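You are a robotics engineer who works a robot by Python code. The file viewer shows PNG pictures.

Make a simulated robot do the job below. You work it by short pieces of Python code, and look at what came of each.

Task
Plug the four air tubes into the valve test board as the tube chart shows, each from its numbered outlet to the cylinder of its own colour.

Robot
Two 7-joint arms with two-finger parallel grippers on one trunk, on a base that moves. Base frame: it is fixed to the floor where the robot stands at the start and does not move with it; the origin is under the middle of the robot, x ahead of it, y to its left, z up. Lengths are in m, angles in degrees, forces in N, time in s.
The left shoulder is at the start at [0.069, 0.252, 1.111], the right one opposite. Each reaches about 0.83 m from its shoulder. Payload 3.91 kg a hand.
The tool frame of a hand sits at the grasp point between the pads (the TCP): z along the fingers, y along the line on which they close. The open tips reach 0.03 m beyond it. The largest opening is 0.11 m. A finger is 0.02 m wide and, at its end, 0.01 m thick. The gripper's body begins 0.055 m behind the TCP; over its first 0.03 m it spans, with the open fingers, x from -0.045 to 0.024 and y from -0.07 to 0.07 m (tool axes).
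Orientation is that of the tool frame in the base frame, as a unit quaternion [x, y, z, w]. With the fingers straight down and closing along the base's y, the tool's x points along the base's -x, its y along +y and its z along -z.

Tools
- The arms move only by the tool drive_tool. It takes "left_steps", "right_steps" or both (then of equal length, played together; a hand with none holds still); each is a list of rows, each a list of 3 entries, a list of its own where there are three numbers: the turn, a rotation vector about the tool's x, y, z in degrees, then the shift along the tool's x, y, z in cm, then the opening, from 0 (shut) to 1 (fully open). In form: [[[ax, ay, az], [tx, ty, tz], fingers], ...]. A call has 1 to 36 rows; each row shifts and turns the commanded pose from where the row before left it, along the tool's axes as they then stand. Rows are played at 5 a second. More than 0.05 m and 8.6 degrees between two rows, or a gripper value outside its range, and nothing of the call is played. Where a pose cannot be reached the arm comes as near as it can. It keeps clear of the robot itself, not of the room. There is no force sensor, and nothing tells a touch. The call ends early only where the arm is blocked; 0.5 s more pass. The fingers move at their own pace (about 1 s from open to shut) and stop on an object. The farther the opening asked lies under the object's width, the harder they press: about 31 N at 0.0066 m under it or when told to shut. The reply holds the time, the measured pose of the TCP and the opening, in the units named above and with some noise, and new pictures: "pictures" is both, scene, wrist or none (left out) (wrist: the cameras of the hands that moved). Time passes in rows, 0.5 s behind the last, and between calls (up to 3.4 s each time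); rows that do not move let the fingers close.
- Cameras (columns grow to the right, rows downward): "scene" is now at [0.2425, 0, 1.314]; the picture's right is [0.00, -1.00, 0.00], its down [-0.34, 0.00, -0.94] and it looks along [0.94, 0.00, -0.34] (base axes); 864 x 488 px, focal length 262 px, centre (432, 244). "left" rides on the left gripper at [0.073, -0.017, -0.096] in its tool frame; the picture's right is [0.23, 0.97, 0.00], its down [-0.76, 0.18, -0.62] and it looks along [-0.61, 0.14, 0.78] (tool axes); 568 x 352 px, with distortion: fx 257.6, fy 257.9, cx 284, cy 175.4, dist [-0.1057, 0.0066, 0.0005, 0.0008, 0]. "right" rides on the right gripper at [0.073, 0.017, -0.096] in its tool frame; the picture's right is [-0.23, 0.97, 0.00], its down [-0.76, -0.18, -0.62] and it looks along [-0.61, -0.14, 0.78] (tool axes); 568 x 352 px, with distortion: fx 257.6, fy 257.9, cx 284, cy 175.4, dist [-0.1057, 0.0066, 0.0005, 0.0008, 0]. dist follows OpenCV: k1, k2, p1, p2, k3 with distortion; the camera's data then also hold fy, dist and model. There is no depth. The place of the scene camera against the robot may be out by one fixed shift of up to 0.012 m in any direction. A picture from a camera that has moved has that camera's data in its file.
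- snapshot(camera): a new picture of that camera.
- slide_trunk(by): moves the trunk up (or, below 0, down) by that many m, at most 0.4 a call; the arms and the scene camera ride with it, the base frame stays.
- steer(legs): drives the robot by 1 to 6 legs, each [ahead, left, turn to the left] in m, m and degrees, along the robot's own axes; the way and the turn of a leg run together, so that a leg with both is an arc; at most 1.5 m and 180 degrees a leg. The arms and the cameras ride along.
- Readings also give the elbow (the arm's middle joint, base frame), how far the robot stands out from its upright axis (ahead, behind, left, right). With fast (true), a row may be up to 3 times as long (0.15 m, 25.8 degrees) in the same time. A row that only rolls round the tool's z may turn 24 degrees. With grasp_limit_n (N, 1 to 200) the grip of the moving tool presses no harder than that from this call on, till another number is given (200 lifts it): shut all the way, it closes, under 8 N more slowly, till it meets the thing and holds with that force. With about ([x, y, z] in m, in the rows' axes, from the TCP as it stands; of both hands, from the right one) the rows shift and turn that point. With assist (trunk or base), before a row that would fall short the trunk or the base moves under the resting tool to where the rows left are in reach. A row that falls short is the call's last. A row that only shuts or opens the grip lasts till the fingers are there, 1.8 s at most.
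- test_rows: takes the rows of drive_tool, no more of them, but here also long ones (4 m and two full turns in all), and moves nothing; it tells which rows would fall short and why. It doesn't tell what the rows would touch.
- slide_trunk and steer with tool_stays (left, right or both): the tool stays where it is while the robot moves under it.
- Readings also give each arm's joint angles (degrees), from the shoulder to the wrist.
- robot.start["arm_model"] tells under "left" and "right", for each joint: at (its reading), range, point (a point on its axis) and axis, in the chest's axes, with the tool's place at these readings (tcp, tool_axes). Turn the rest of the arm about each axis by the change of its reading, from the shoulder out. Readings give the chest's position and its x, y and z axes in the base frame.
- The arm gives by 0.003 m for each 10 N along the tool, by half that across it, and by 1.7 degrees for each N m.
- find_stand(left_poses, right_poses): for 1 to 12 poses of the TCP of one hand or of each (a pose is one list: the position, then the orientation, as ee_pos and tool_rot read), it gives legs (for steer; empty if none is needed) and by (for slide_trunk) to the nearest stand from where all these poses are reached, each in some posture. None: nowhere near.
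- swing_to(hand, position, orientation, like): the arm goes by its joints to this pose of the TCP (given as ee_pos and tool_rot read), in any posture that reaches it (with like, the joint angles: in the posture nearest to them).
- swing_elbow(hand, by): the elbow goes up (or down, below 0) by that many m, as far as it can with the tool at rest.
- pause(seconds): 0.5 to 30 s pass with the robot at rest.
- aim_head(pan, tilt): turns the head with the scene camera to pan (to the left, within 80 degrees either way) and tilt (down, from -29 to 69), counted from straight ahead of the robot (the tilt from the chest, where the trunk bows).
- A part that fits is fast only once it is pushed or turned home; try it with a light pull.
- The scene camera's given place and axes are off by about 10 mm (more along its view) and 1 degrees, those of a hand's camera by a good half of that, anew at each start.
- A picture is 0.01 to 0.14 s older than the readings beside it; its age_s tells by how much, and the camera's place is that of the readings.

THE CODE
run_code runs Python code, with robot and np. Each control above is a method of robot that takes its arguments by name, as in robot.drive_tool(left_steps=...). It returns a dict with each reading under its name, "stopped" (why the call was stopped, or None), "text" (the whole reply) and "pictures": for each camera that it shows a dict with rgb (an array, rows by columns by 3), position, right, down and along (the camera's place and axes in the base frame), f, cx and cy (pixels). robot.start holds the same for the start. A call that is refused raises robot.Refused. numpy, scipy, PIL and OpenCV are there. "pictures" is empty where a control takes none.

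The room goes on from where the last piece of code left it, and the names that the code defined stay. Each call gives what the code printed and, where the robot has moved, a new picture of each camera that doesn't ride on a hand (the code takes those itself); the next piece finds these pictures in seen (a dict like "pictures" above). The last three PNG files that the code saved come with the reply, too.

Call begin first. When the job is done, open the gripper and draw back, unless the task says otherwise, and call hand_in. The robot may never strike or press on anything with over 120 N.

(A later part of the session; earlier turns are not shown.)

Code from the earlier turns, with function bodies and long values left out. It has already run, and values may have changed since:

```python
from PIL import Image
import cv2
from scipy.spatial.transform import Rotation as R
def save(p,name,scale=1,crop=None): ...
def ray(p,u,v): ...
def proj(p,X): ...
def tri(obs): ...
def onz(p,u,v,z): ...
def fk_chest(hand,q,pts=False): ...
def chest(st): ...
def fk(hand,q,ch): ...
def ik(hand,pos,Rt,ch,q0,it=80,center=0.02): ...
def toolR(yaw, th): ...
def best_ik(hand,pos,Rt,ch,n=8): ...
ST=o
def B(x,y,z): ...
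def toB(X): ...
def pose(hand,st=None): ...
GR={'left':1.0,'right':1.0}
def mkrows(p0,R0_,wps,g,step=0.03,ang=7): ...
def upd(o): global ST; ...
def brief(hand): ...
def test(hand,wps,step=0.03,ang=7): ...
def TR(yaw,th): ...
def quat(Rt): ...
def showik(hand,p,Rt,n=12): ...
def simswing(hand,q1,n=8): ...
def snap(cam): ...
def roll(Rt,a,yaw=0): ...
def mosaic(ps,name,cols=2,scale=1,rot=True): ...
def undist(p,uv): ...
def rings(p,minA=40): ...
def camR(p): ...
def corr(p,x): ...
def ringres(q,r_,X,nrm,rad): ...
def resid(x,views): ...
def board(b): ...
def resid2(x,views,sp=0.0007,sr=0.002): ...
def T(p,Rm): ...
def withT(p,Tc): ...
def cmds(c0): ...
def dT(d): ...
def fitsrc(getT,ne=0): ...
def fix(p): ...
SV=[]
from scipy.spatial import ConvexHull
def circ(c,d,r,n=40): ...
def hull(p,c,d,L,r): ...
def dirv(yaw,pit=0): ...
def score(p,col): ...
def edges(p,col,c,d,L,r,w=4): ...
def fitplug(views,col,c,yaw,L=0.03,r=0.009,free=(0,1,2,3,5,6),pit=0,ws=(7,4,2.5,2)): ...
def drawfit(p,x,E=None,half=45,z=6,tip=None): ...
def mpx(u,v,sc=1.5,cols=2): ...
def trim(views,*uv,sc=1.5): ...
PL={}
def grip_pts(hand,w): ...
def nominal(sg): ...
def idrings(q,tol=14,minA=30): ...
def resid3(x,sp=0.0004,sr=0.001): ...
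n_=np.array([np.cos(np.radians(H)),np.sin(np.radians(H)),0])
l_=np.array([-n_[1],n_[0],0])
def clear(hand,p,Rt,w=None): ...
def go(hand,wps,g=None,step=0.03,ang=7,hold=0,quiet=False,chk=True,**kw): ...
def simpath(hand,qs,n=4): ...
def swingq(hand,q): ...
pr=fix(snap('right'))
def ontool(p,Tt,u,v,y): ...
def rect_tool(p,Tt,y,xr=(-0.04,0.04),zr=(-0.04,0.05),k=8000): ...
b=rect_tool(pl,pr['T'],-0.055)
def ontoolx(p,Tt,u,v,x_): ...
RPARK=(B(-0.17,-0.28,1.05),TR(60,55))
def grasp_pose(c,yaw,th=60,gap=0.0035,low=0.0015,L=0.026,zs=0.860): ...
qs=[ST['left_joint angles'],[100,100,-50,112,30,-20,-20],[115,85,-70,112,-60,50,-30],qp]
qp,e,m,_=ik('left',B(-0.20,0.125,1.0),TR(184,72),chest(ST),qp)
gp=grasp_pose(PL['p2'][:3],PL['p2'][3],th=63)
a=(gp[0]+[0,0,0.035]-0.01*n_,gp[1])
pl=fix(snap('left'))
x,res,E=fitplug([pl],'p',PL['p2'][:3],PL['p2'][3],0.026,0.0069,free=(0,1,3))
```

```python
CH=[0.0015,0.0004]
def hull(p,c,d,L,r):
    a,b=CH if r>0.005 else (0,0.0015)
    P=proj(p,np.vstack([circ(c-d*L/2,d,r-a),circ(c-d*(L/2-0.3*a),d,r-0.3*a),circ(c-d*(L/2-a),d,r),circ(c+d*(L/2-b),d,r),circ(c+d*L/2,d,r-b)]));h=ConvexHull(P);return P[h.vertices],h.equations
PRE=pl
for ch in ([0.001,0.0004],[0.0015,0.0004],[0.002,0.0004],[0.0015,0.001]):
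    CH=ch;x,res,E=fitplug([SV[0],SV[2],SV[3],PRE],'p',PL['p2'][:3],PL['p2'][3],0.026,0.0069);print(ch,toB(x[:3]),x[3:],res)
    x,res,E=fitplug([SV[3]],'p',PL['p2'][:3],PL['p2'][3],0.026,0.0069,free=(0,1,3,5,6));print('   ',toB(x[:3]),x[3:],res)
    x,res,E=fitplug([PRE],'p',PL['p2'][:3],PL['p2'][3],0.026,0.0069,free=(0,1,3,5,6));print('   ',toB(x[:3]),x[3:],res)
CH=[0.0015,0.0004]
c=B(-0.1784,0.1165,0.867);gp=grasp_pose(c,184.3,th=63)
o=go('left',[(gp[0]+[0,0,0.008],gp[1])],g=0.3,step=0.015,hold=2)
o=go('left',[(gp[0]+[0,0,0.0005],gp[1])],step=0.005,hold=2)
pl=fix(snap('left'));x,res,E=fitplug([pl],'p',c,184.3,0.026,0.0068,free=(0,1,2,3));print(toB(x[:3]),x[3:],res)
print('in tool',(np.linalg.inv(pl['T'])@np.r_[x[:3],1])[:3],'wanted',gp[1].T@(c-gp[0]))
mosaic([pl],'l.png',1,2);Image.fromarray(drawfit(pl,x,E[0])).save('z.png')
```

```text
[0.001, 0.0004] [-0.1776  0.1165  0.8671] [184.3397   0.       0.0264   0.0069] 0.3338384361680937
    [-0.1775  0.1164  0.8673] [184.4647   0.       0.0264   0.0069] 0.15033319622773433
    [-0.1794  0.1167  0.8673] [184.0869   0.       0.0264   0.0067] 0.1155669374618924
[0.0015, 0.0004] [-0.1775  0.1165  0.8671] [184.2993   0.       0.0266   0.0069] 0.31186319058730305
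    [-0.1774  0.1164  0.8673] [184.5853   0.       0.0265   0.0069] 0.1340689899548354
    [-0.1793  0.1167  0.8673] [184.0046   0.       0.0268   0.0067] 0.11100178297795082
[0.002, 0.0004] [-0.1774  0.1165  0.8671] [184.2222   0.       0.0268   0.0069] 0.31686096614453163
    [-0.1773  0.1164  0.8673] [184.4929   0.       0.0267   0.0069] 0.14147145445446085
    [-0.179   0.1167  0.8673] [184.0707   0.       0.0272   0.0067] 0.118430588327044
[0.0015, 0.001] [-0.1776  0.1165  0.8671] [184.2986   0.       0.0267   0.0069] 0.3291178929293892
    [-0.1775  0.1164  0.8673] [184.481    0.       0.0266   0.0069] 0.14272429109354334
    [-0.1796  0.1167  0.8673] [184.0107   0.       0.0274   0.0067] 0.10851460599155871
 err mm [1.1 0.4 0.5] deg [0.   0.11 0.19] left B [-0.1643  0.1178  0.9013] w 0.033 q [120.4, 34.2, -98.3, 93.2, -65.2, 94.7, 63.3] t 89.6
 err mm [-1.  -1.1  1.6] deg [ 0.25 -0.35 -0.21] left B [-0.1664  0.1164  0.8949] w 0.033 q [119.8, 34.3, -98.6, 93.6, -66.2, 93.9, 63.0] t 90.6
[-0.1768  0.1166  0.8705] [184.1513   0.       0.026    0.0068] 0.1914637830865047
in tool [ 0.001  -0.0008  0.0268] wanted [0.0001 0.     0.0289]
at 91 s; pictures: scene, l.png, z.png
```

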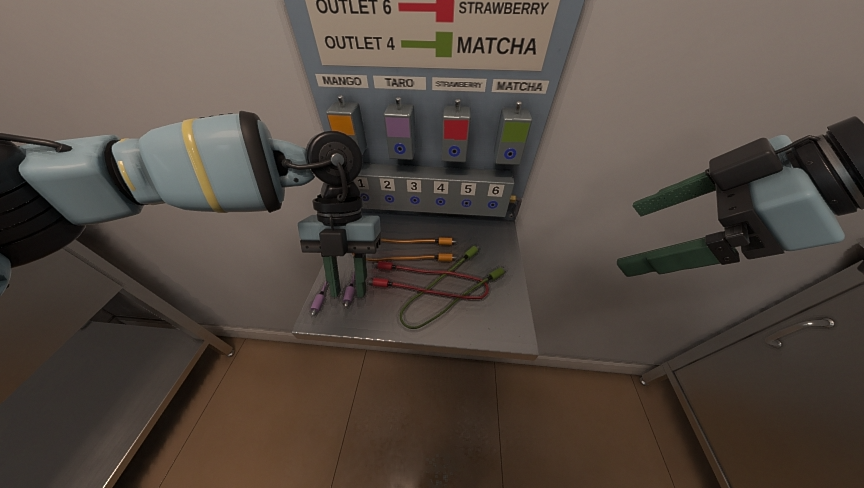

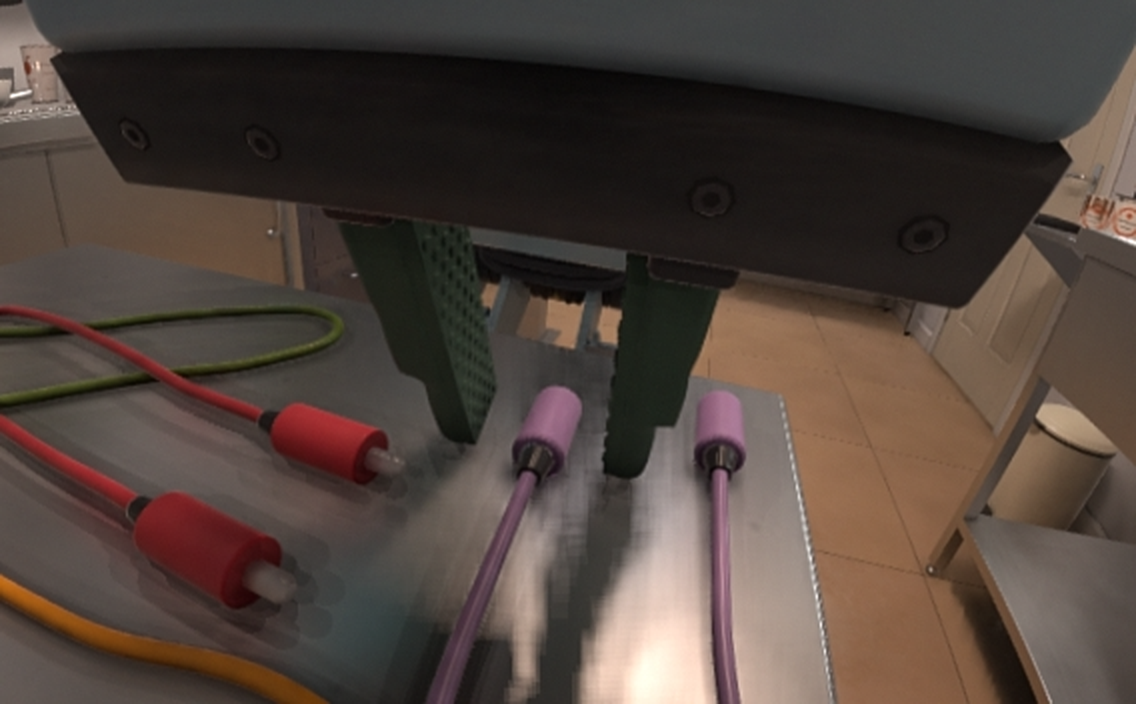

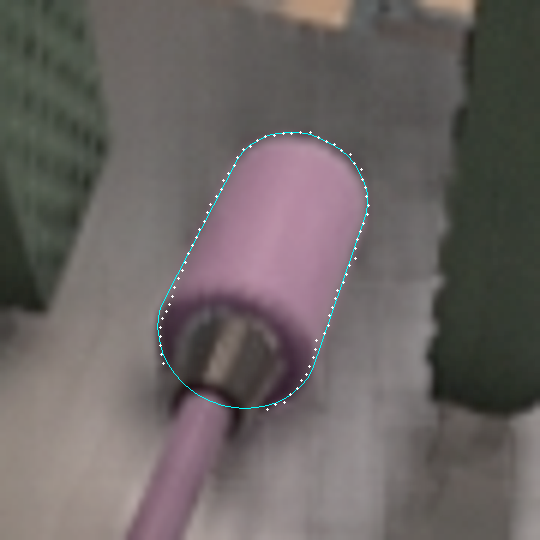

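```python
def rel(hand,dB,rv=None,about=None,**kw):
    p,Rt=pose(hand);d=dB[0]*n_+dB[1]*l_+np.array([0,0,dB[2]])
    R1=Rt
    if rv is not None:
        W=R.from_rotvec(np.radians(rv[0]*n_+rv[1]*l_+np.array([0,0,rv[2]]))).as_matrix();R1=W@Rt
        if about is not None: a=Rt@about;d=d+a-W@a
    return go(hand,[(p+d,R1)],**kw)
def grip(hand,g,n=1,**kw):
    GR[hand]=g;o=upd(robot.drive_tool(**{hand+'_steps':[[[0,0,0],[0,0,0],float(g)]]*n},**kw));brief(hand);return o
o=rel('left',[0.0005,0,-0.0015],hold=1)
o=grip('left',0,2)
P_closed=fix(snap('left'))
o=rel('left',[0,0,0.03],step=0.01,hold=2)
pl=fix(snap('left'));mosaic([P_closed,pl],'l.png',1,2)
```

```text
err mm [ 0.3  1.2 -0.9] deg [-0.02  0.11 -0.01] left B [-0.1656  0.1176  0.8925] w 0.033 q [119.5, 34.2, -98.6, 93.5, -66.4, 93.8, 62.9] t 91.0
left B [-0.1656  0.1176  0.8925] w 0.0124 q [119.5, 34.2, -98.6, 93.5, -66.4, 93.8, 62.9] t 92.0
 err mm [ 0.1 -0.8  0. ] deg [-0.02  0.11 -0.01] left B [-0.1654  0.1168  0.9225] w 0.0123 q [122.0, 34.4, -96.9, 93.8, -64.1, 96.6, 64.0] t 93.4
at 93 s; pictures: scene, l.png
```

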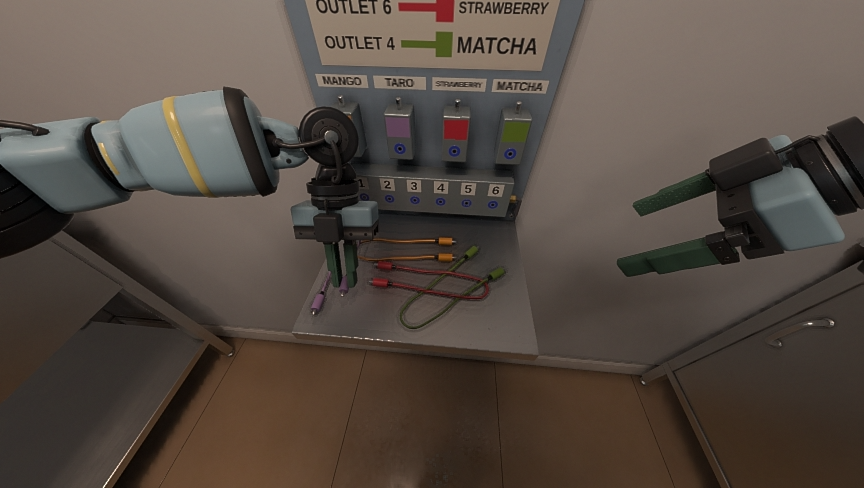

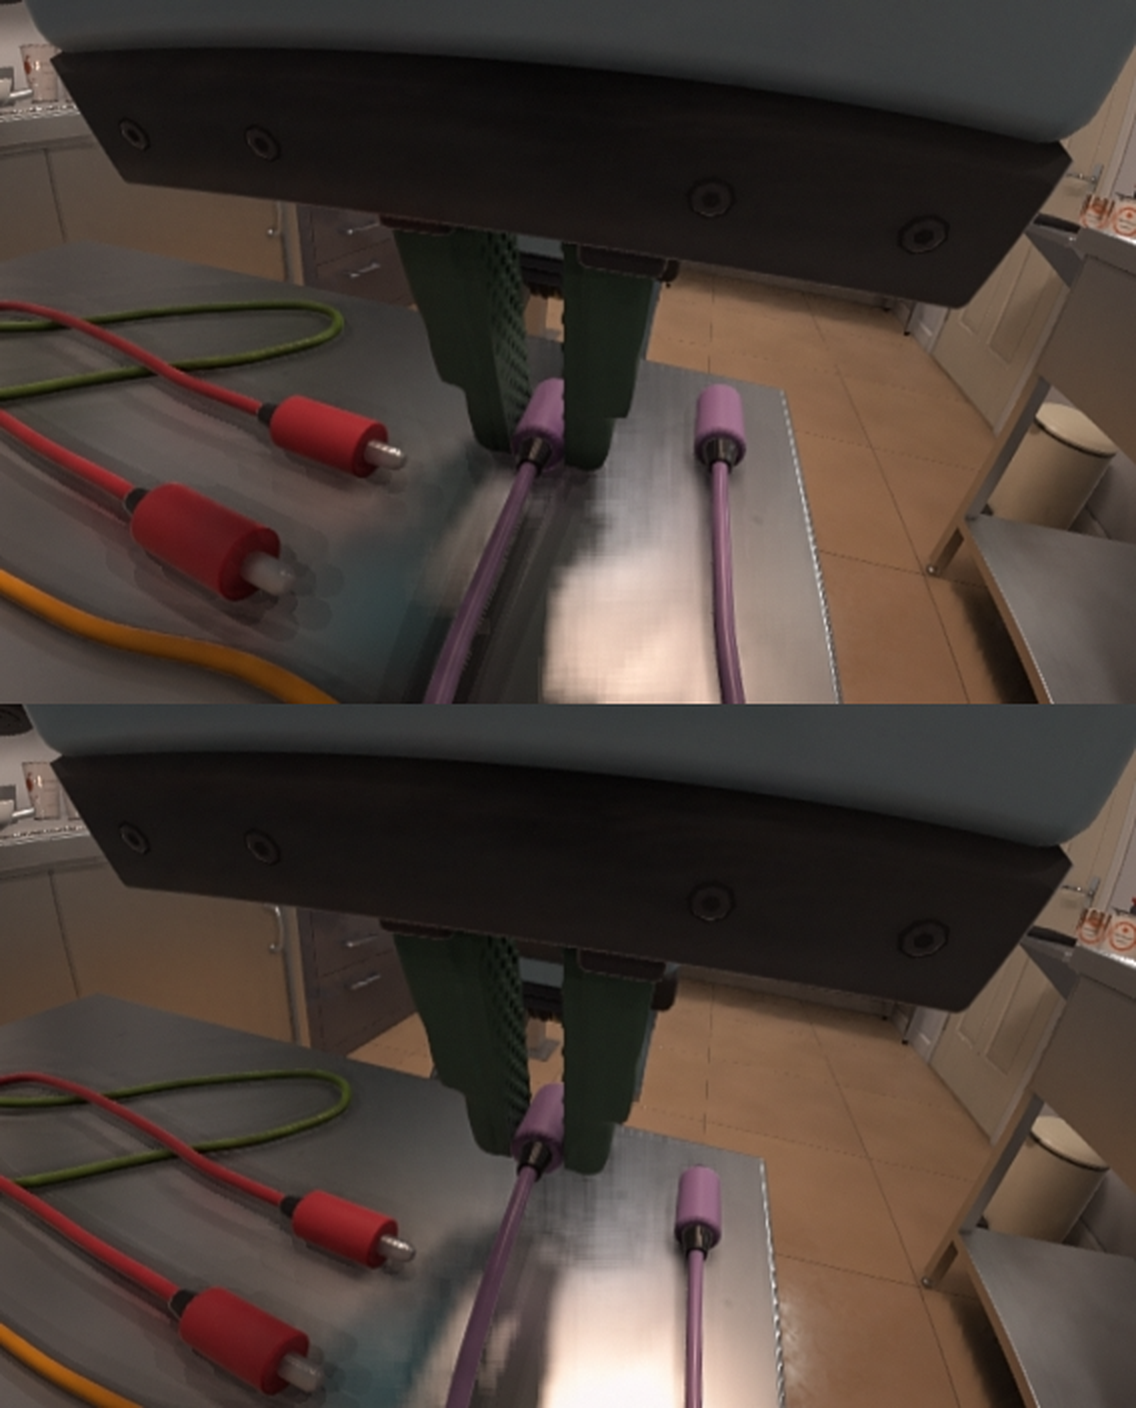

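```python
HOLD={}
HOLD['left']=dict(c=np.array([0.0005,0,0.0280]),th=63)
def plugpose(hand,c,yaw,pit=0):
    h=HOLD[hand];Rt=TR(yaw,h['th']-pit);return np.array(c)-Rt@h['c'],Rt
def scene(name='s.png',crop=(250,120,600,380),sc=3.5):
    p=snap('scene');im=Image.fromarray((255*(p['rgb']/255.)**0.8).astype(np.uint8)).crop(crop);im.resize((int(im.width*sc),int(im.height*sc)),Image.LANCZOS).save(name);return p
w=[plugpose('left',B(-0.175,0.115,0.94),184),plugpose('left',B(-0.16,0.105,0.96),135),plugpose('left',B(-0.15,0.11,0.96),100)]
print([clear('left',*a) for a in w])
o=go('left',w,step=0.015,ang=5,hold=2)
pr=fix(snap('right'));mosaic([pr],'r.png',1,2);_=scene()
```

```text
[(19, 74), (20, 94), (69, 94)]
 err mm [-2.1  0.5  0. ] deg [-0.24  0.28 -0.01] left B [-0.1499  0.0984  0.9852] w 0.0124 q [143.8, 18.4, -113.6, 97.9, -71.3, 99.6, -8.0] t 97.9
at 98 s; pictures: scene, r.png, s.png
```

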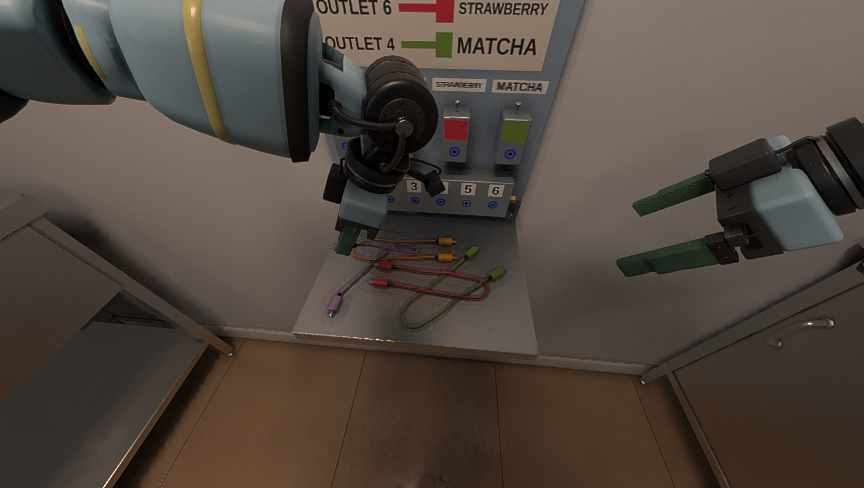

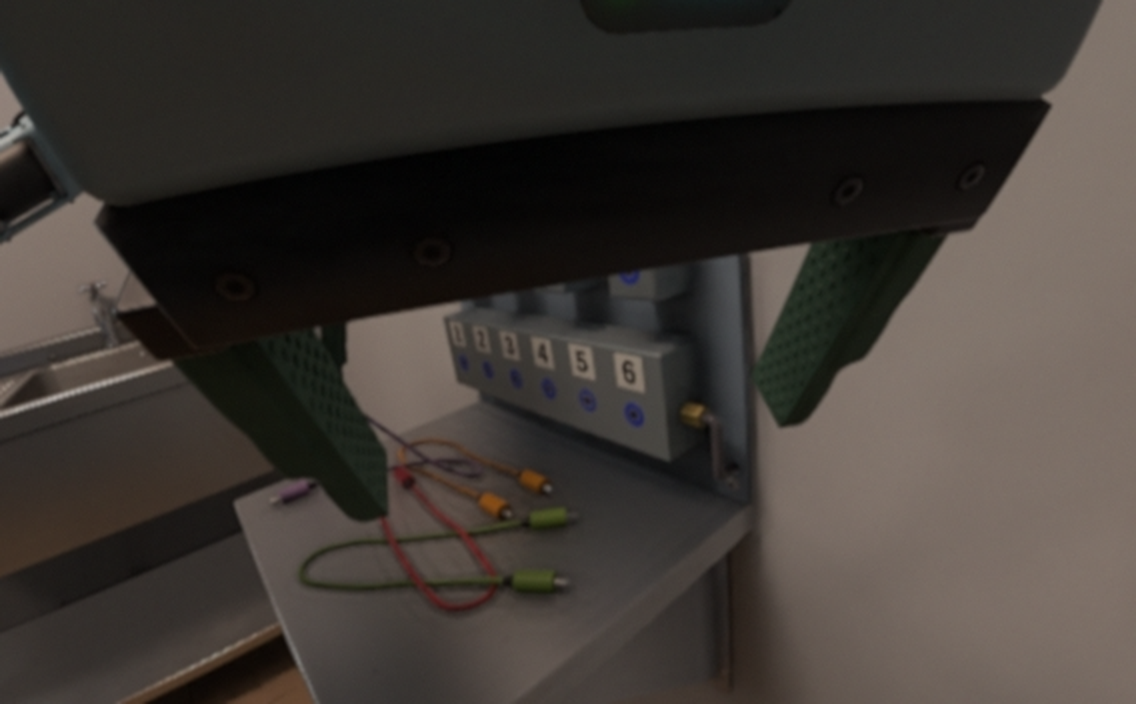

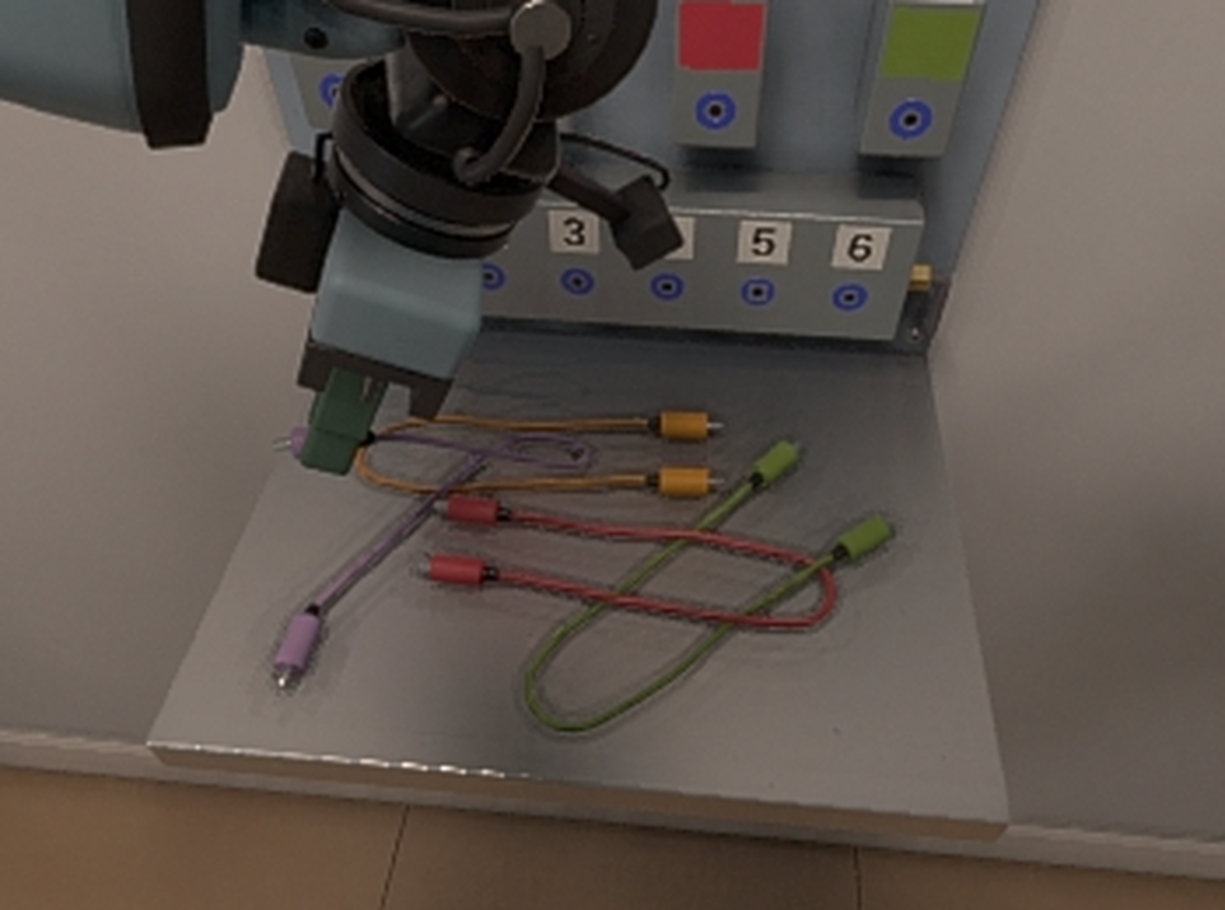

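```python
w=[plugpose('left',B(-0.12,0.135,0.965),55)]
print([clear('left',*a) for a in w])
o=go('left',w,step=0.008,ang=3,hold=2);o=upd(robot.pause(seconds=1.5))
pr=fix(snap('right'));mosaic([pr],'r.png',1,2);_=scene()
```

```text
[(61, 99)]
 err mm [ 1.1 -1.6  1.3] deg [ 0.   -0.44  0.25] left B [-0.1259  0.1234  0.9915] w 0.0124 q [145.7, 27.3, -113.0, 111.1, -90.7, 91.6, -45.3] t 101.4
at 103 s; pictures: scene, r.png, s.png
```

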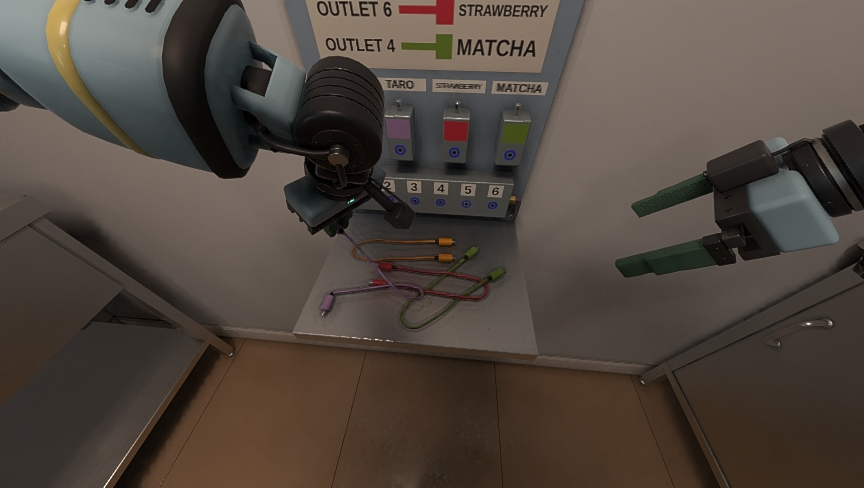

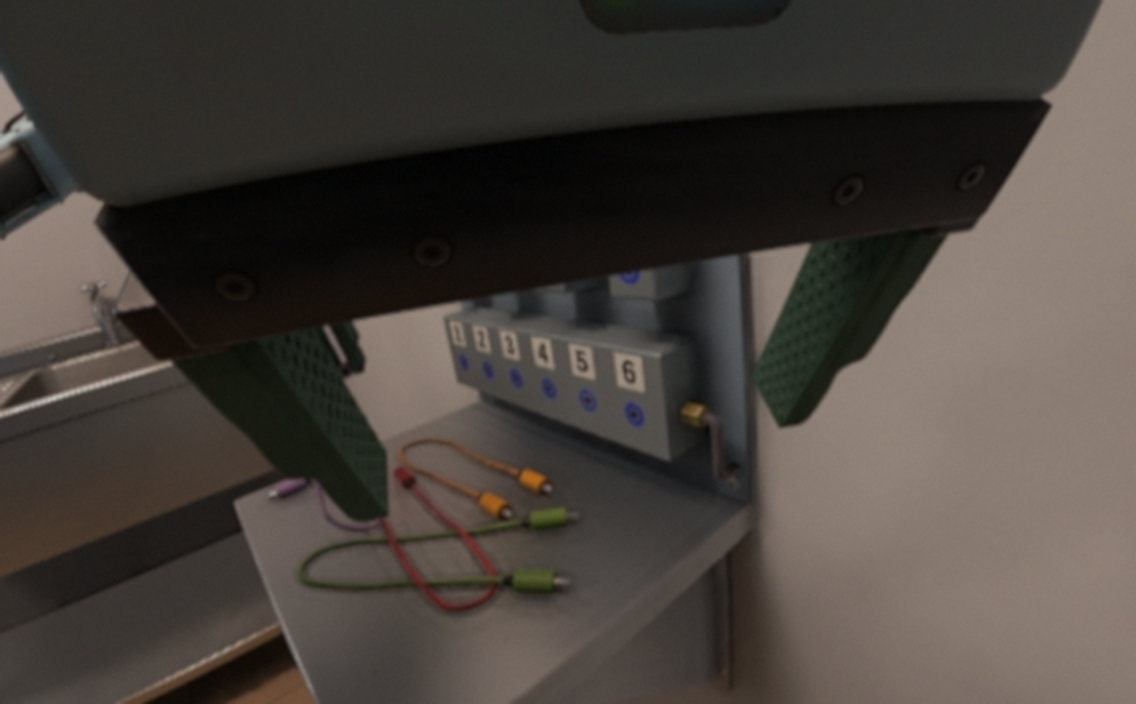

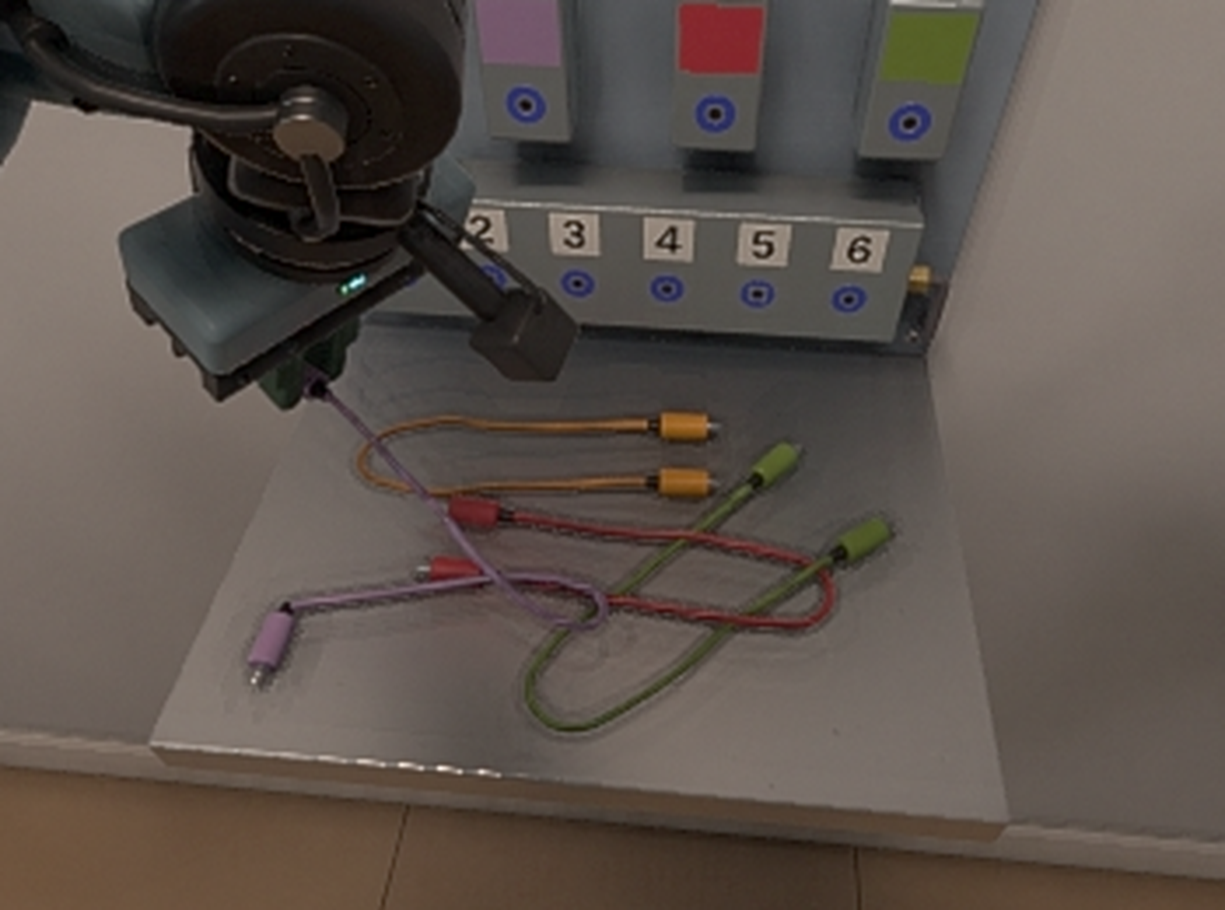

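```python
w=[plugpose('left',B(-0.075,0.115,0.96),28)]
print([clear('left',*a) for a in w])
o=go('left',w,step=0.008,ang=3,hold=2);o=upd(robot.pause(seconds=1.0))
pl=fix(snap('left'));mosaic([pl],'l.png',1,2);_=scene()
```

```text
[(40, 94)]
 err mm [-0.7  1.4 -0.3] deg [ 0.15  0.12 -0.11] left B [-0.0865  0.1106  0.9849] w 0.0123 q [143.8, 29.4, -112.7, 109.6, -98.9, 81.3, -72.5] t 105.4
at 106 s; pictures: scene, l.png, s.png
```

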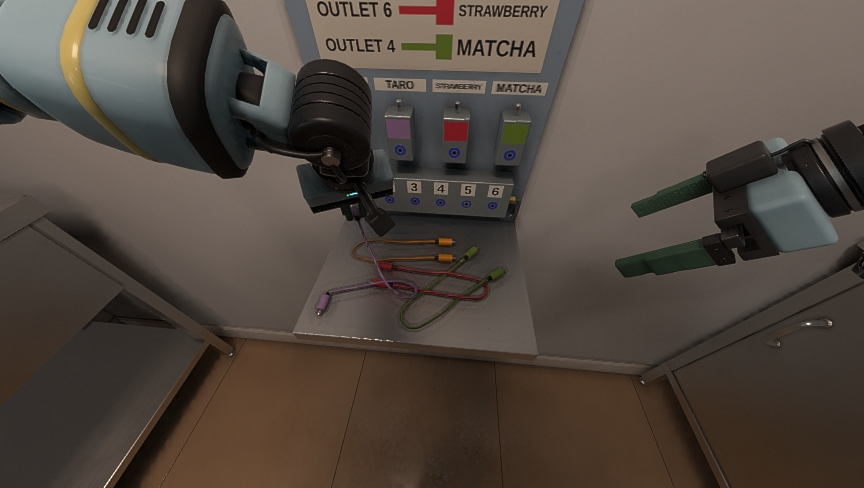

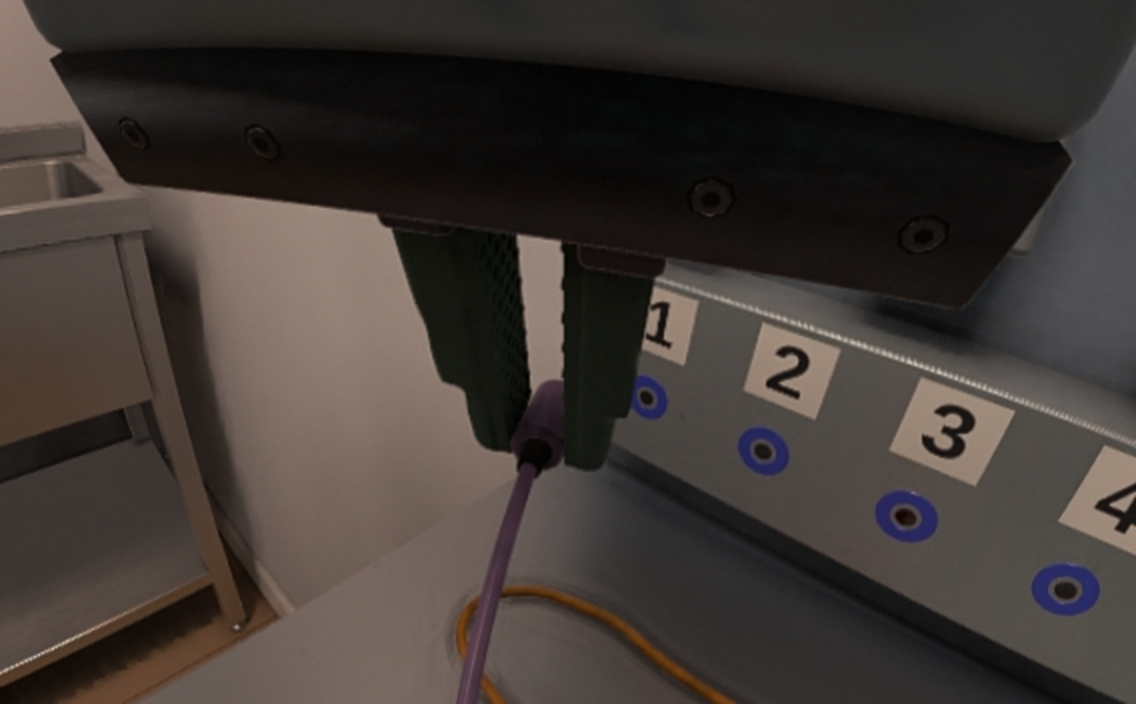

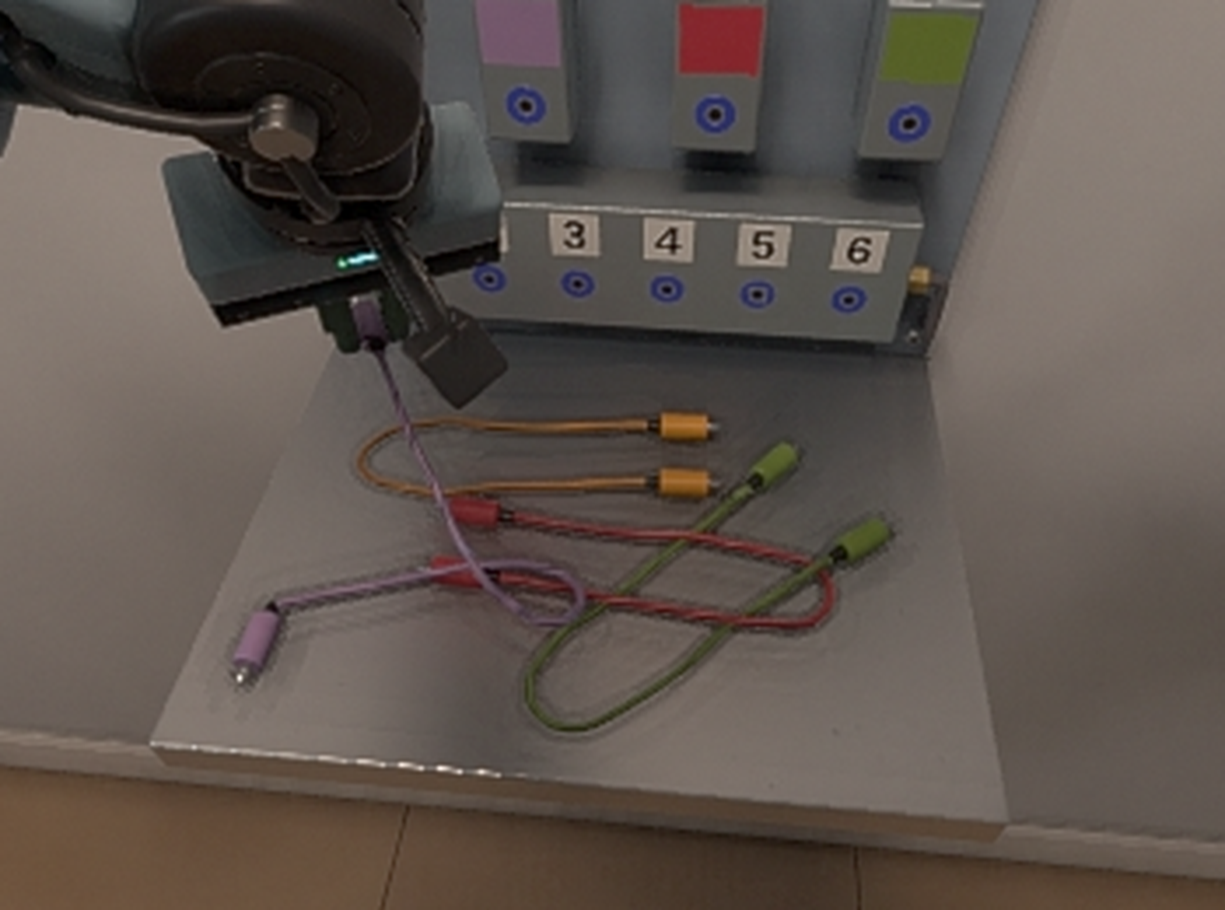

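```python
w=[plugpose('left',B(-0.075,0.085,1.05),20)]
print([clear('left',*a) for a in w])
o=go('left',w,step=0.01,ang=3,hold=2);o=upd(robot.pause(seconds=1.0))
pr=fix(snap('right'));mosaic([pr],'r.png',1,2);_=scene()
```

```text
[(48, 184)]
 err mm [ 0.1 -1.1 -1.7] deg [0.14 0.1  0.01] left B [-0.0864  0.0797  1.0735] w 0.0123 q [150.4, 27.1, -105.7, 104.5, -90.1, 85.2, -84.9] t 108.9
at 111 s; pictures: scene, r.png, s.png
```

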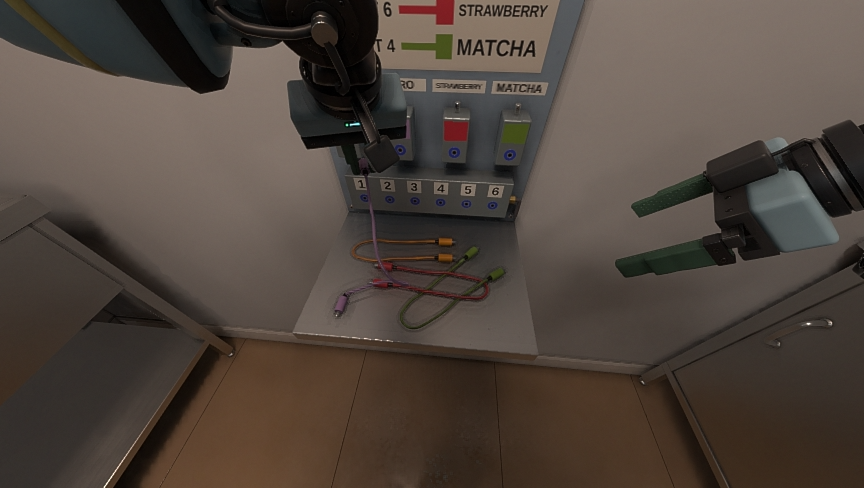

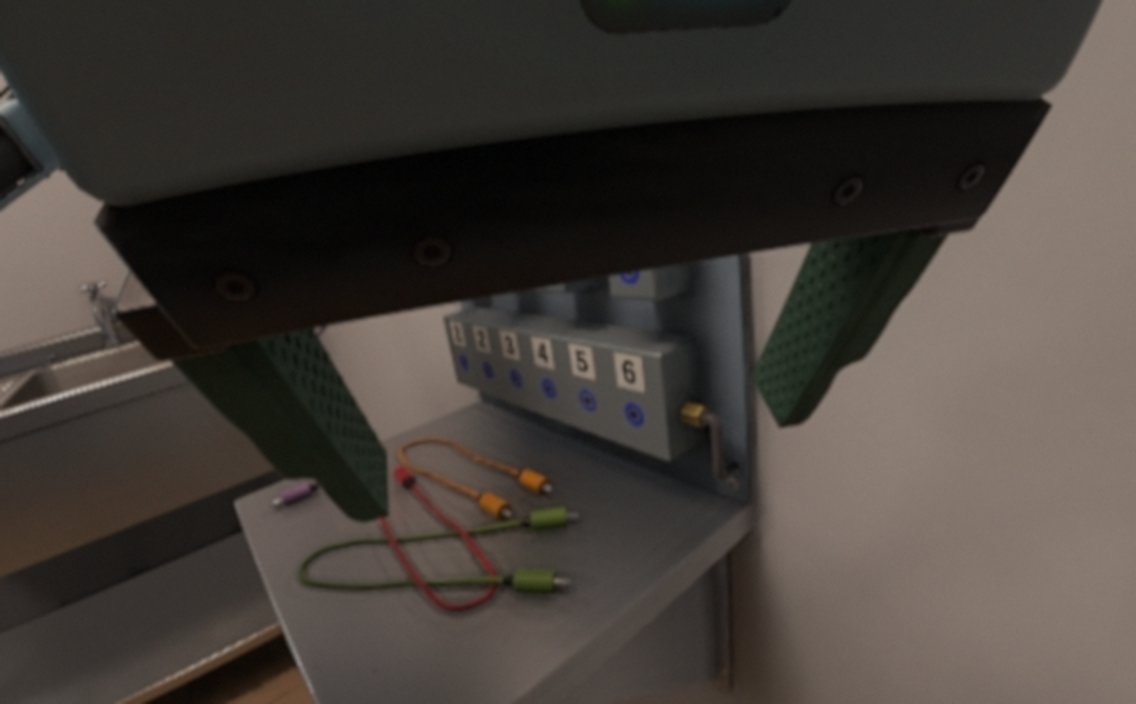

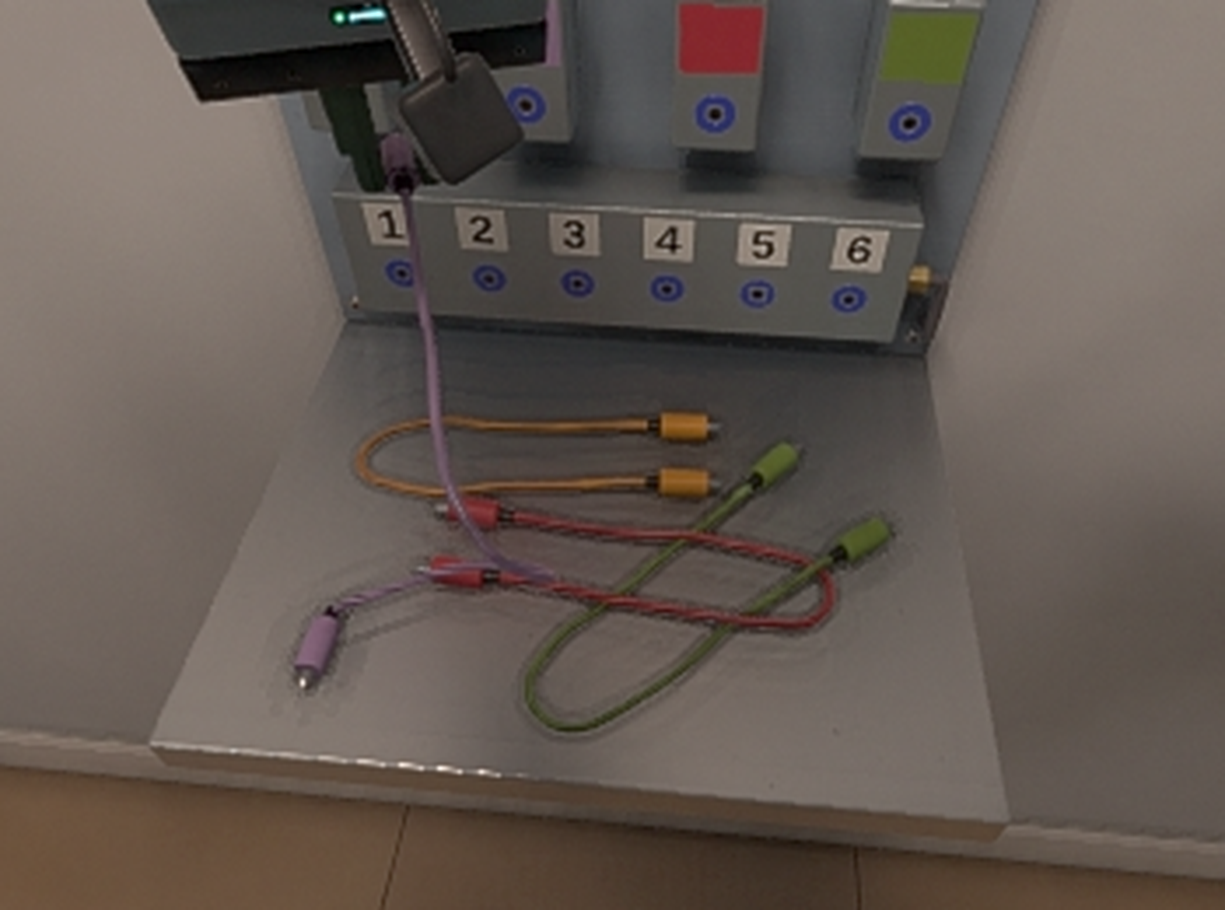

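```python
o=go('right',[(B(-0.17,-0.2,1.02),TR(80,42))],hold=2)
pr=fix(snap('right'));mosaic([pr],'r.png',1,2.4);_=scene()
```

```text
err mm [-1.3 -1.9  1.4] deg [-0.28 -0.06 -0.19] right B [-0.1713 -0.2019  1.0214] w 0.1098 q [96.3, 59.6, -55.8, 121.2, 106.0, -63.7, -23.9] t 115.5
at 116 s; pictures: scene, r.png, s.png
```

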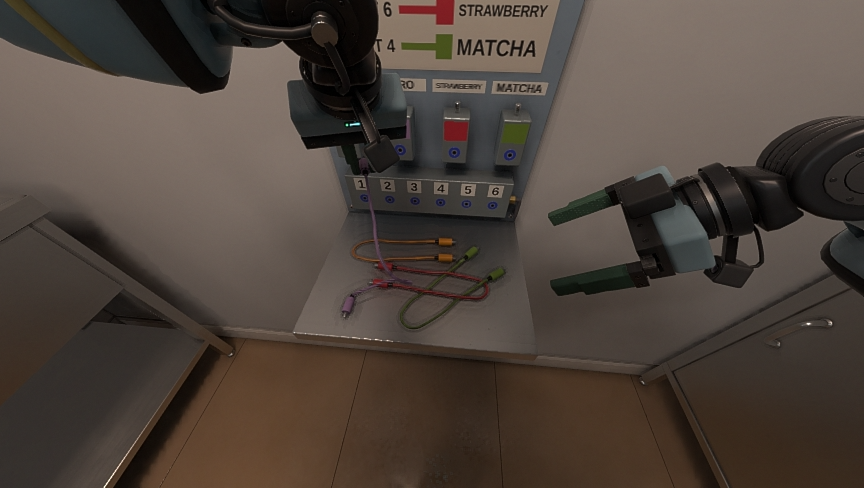

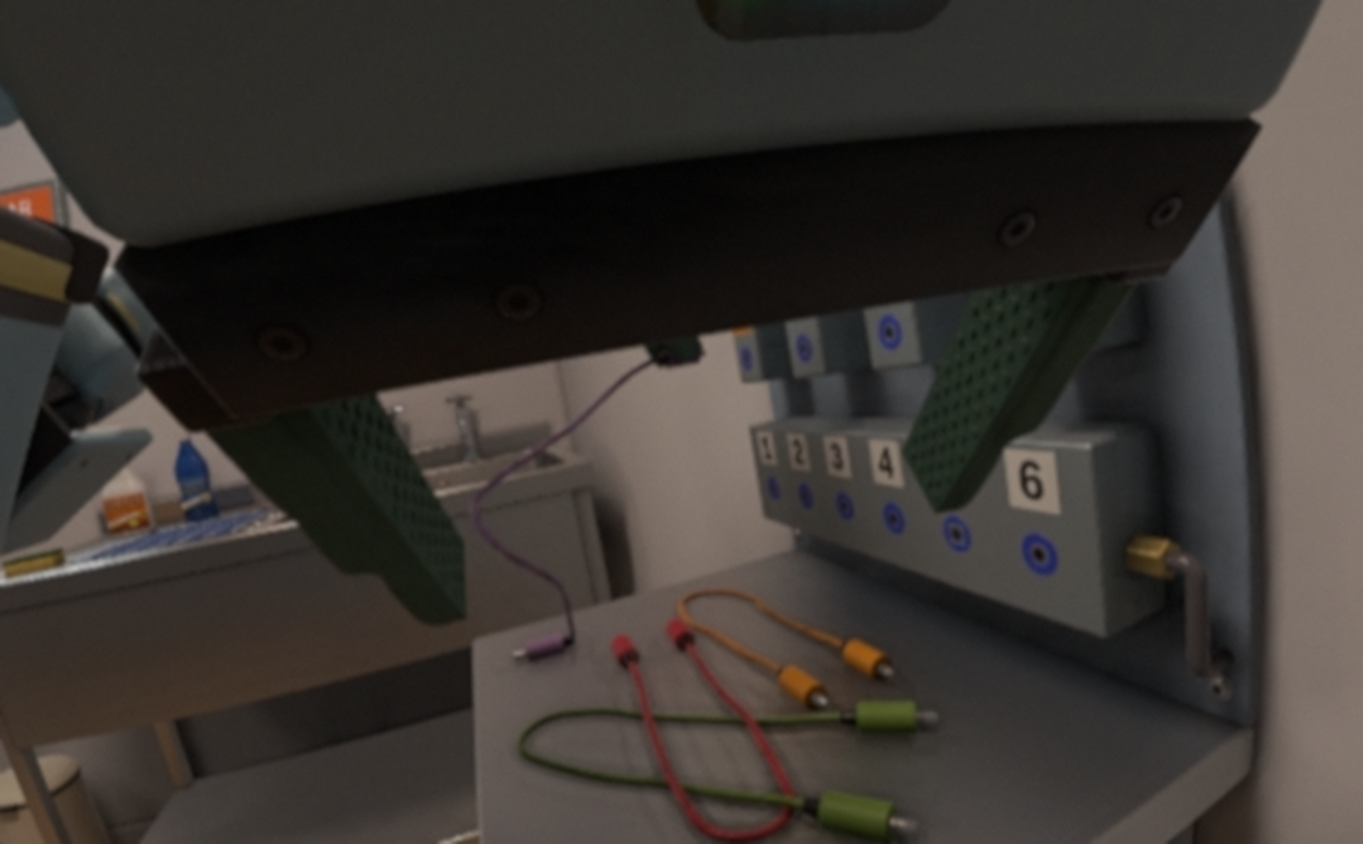

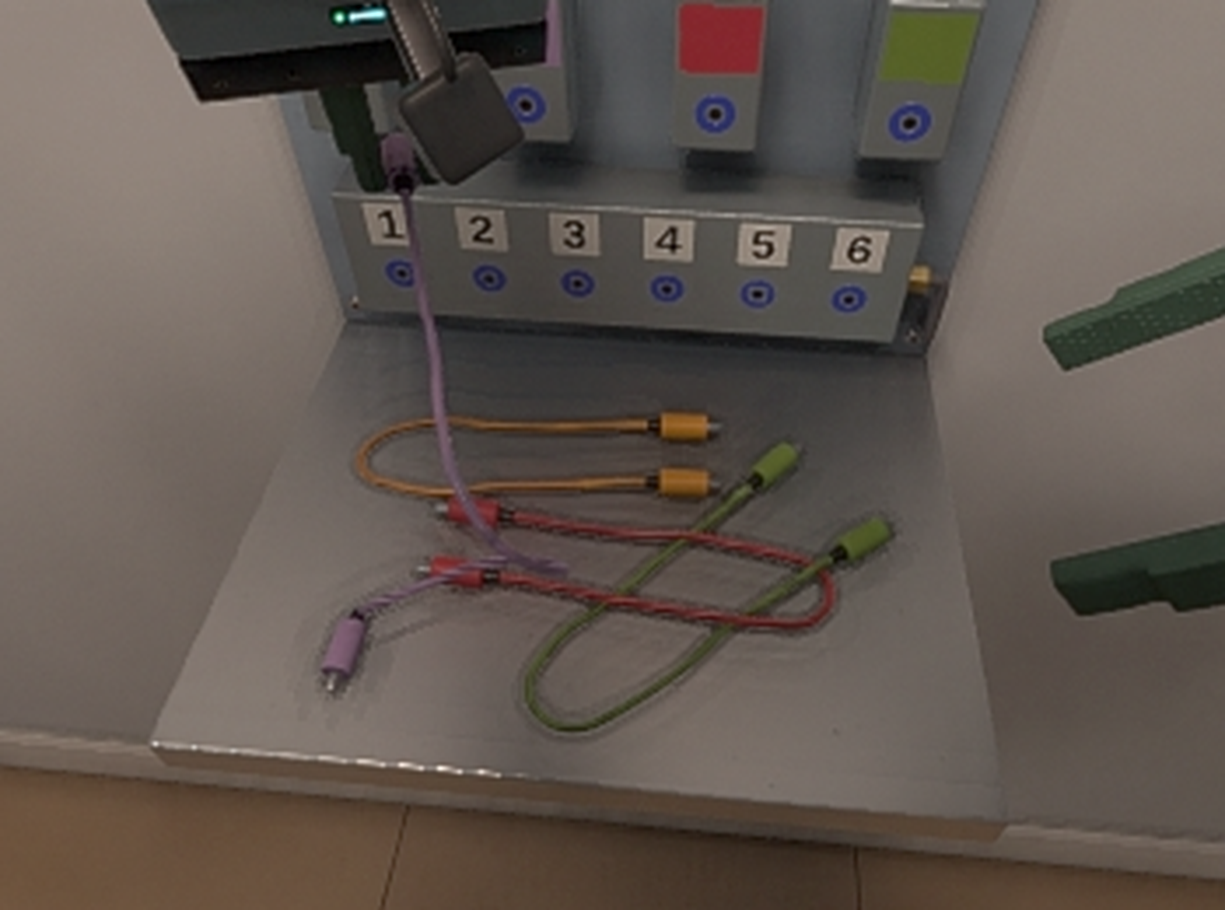

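```python
def look():
    pr=fix(snap('right'));mosaic([pr],'r.png',1,1.8);_=scene(sc=3);return pr
w=[plugpose('left',B(-0.08,0.125,1.04),-20)]
print([clear('left',*a) for a in w])
o=go('left',w,step=0.01,ang=3,hold=2);o=upd(robot.pause(seconds=1.0));pr=look()
```

```text
[(53, 174)]
 err mm [0.8 1.1 0.8] deg [-0.08 -0.07  0.01] left B [-0.0907  0.1303  1.066 ] w 0.0123 q [146.6, 46.0, -102.1, 112.8, -89.3, 71.6, -131.3] t 118.9
at 121 s; pictures: scene, r.png, s.png
```

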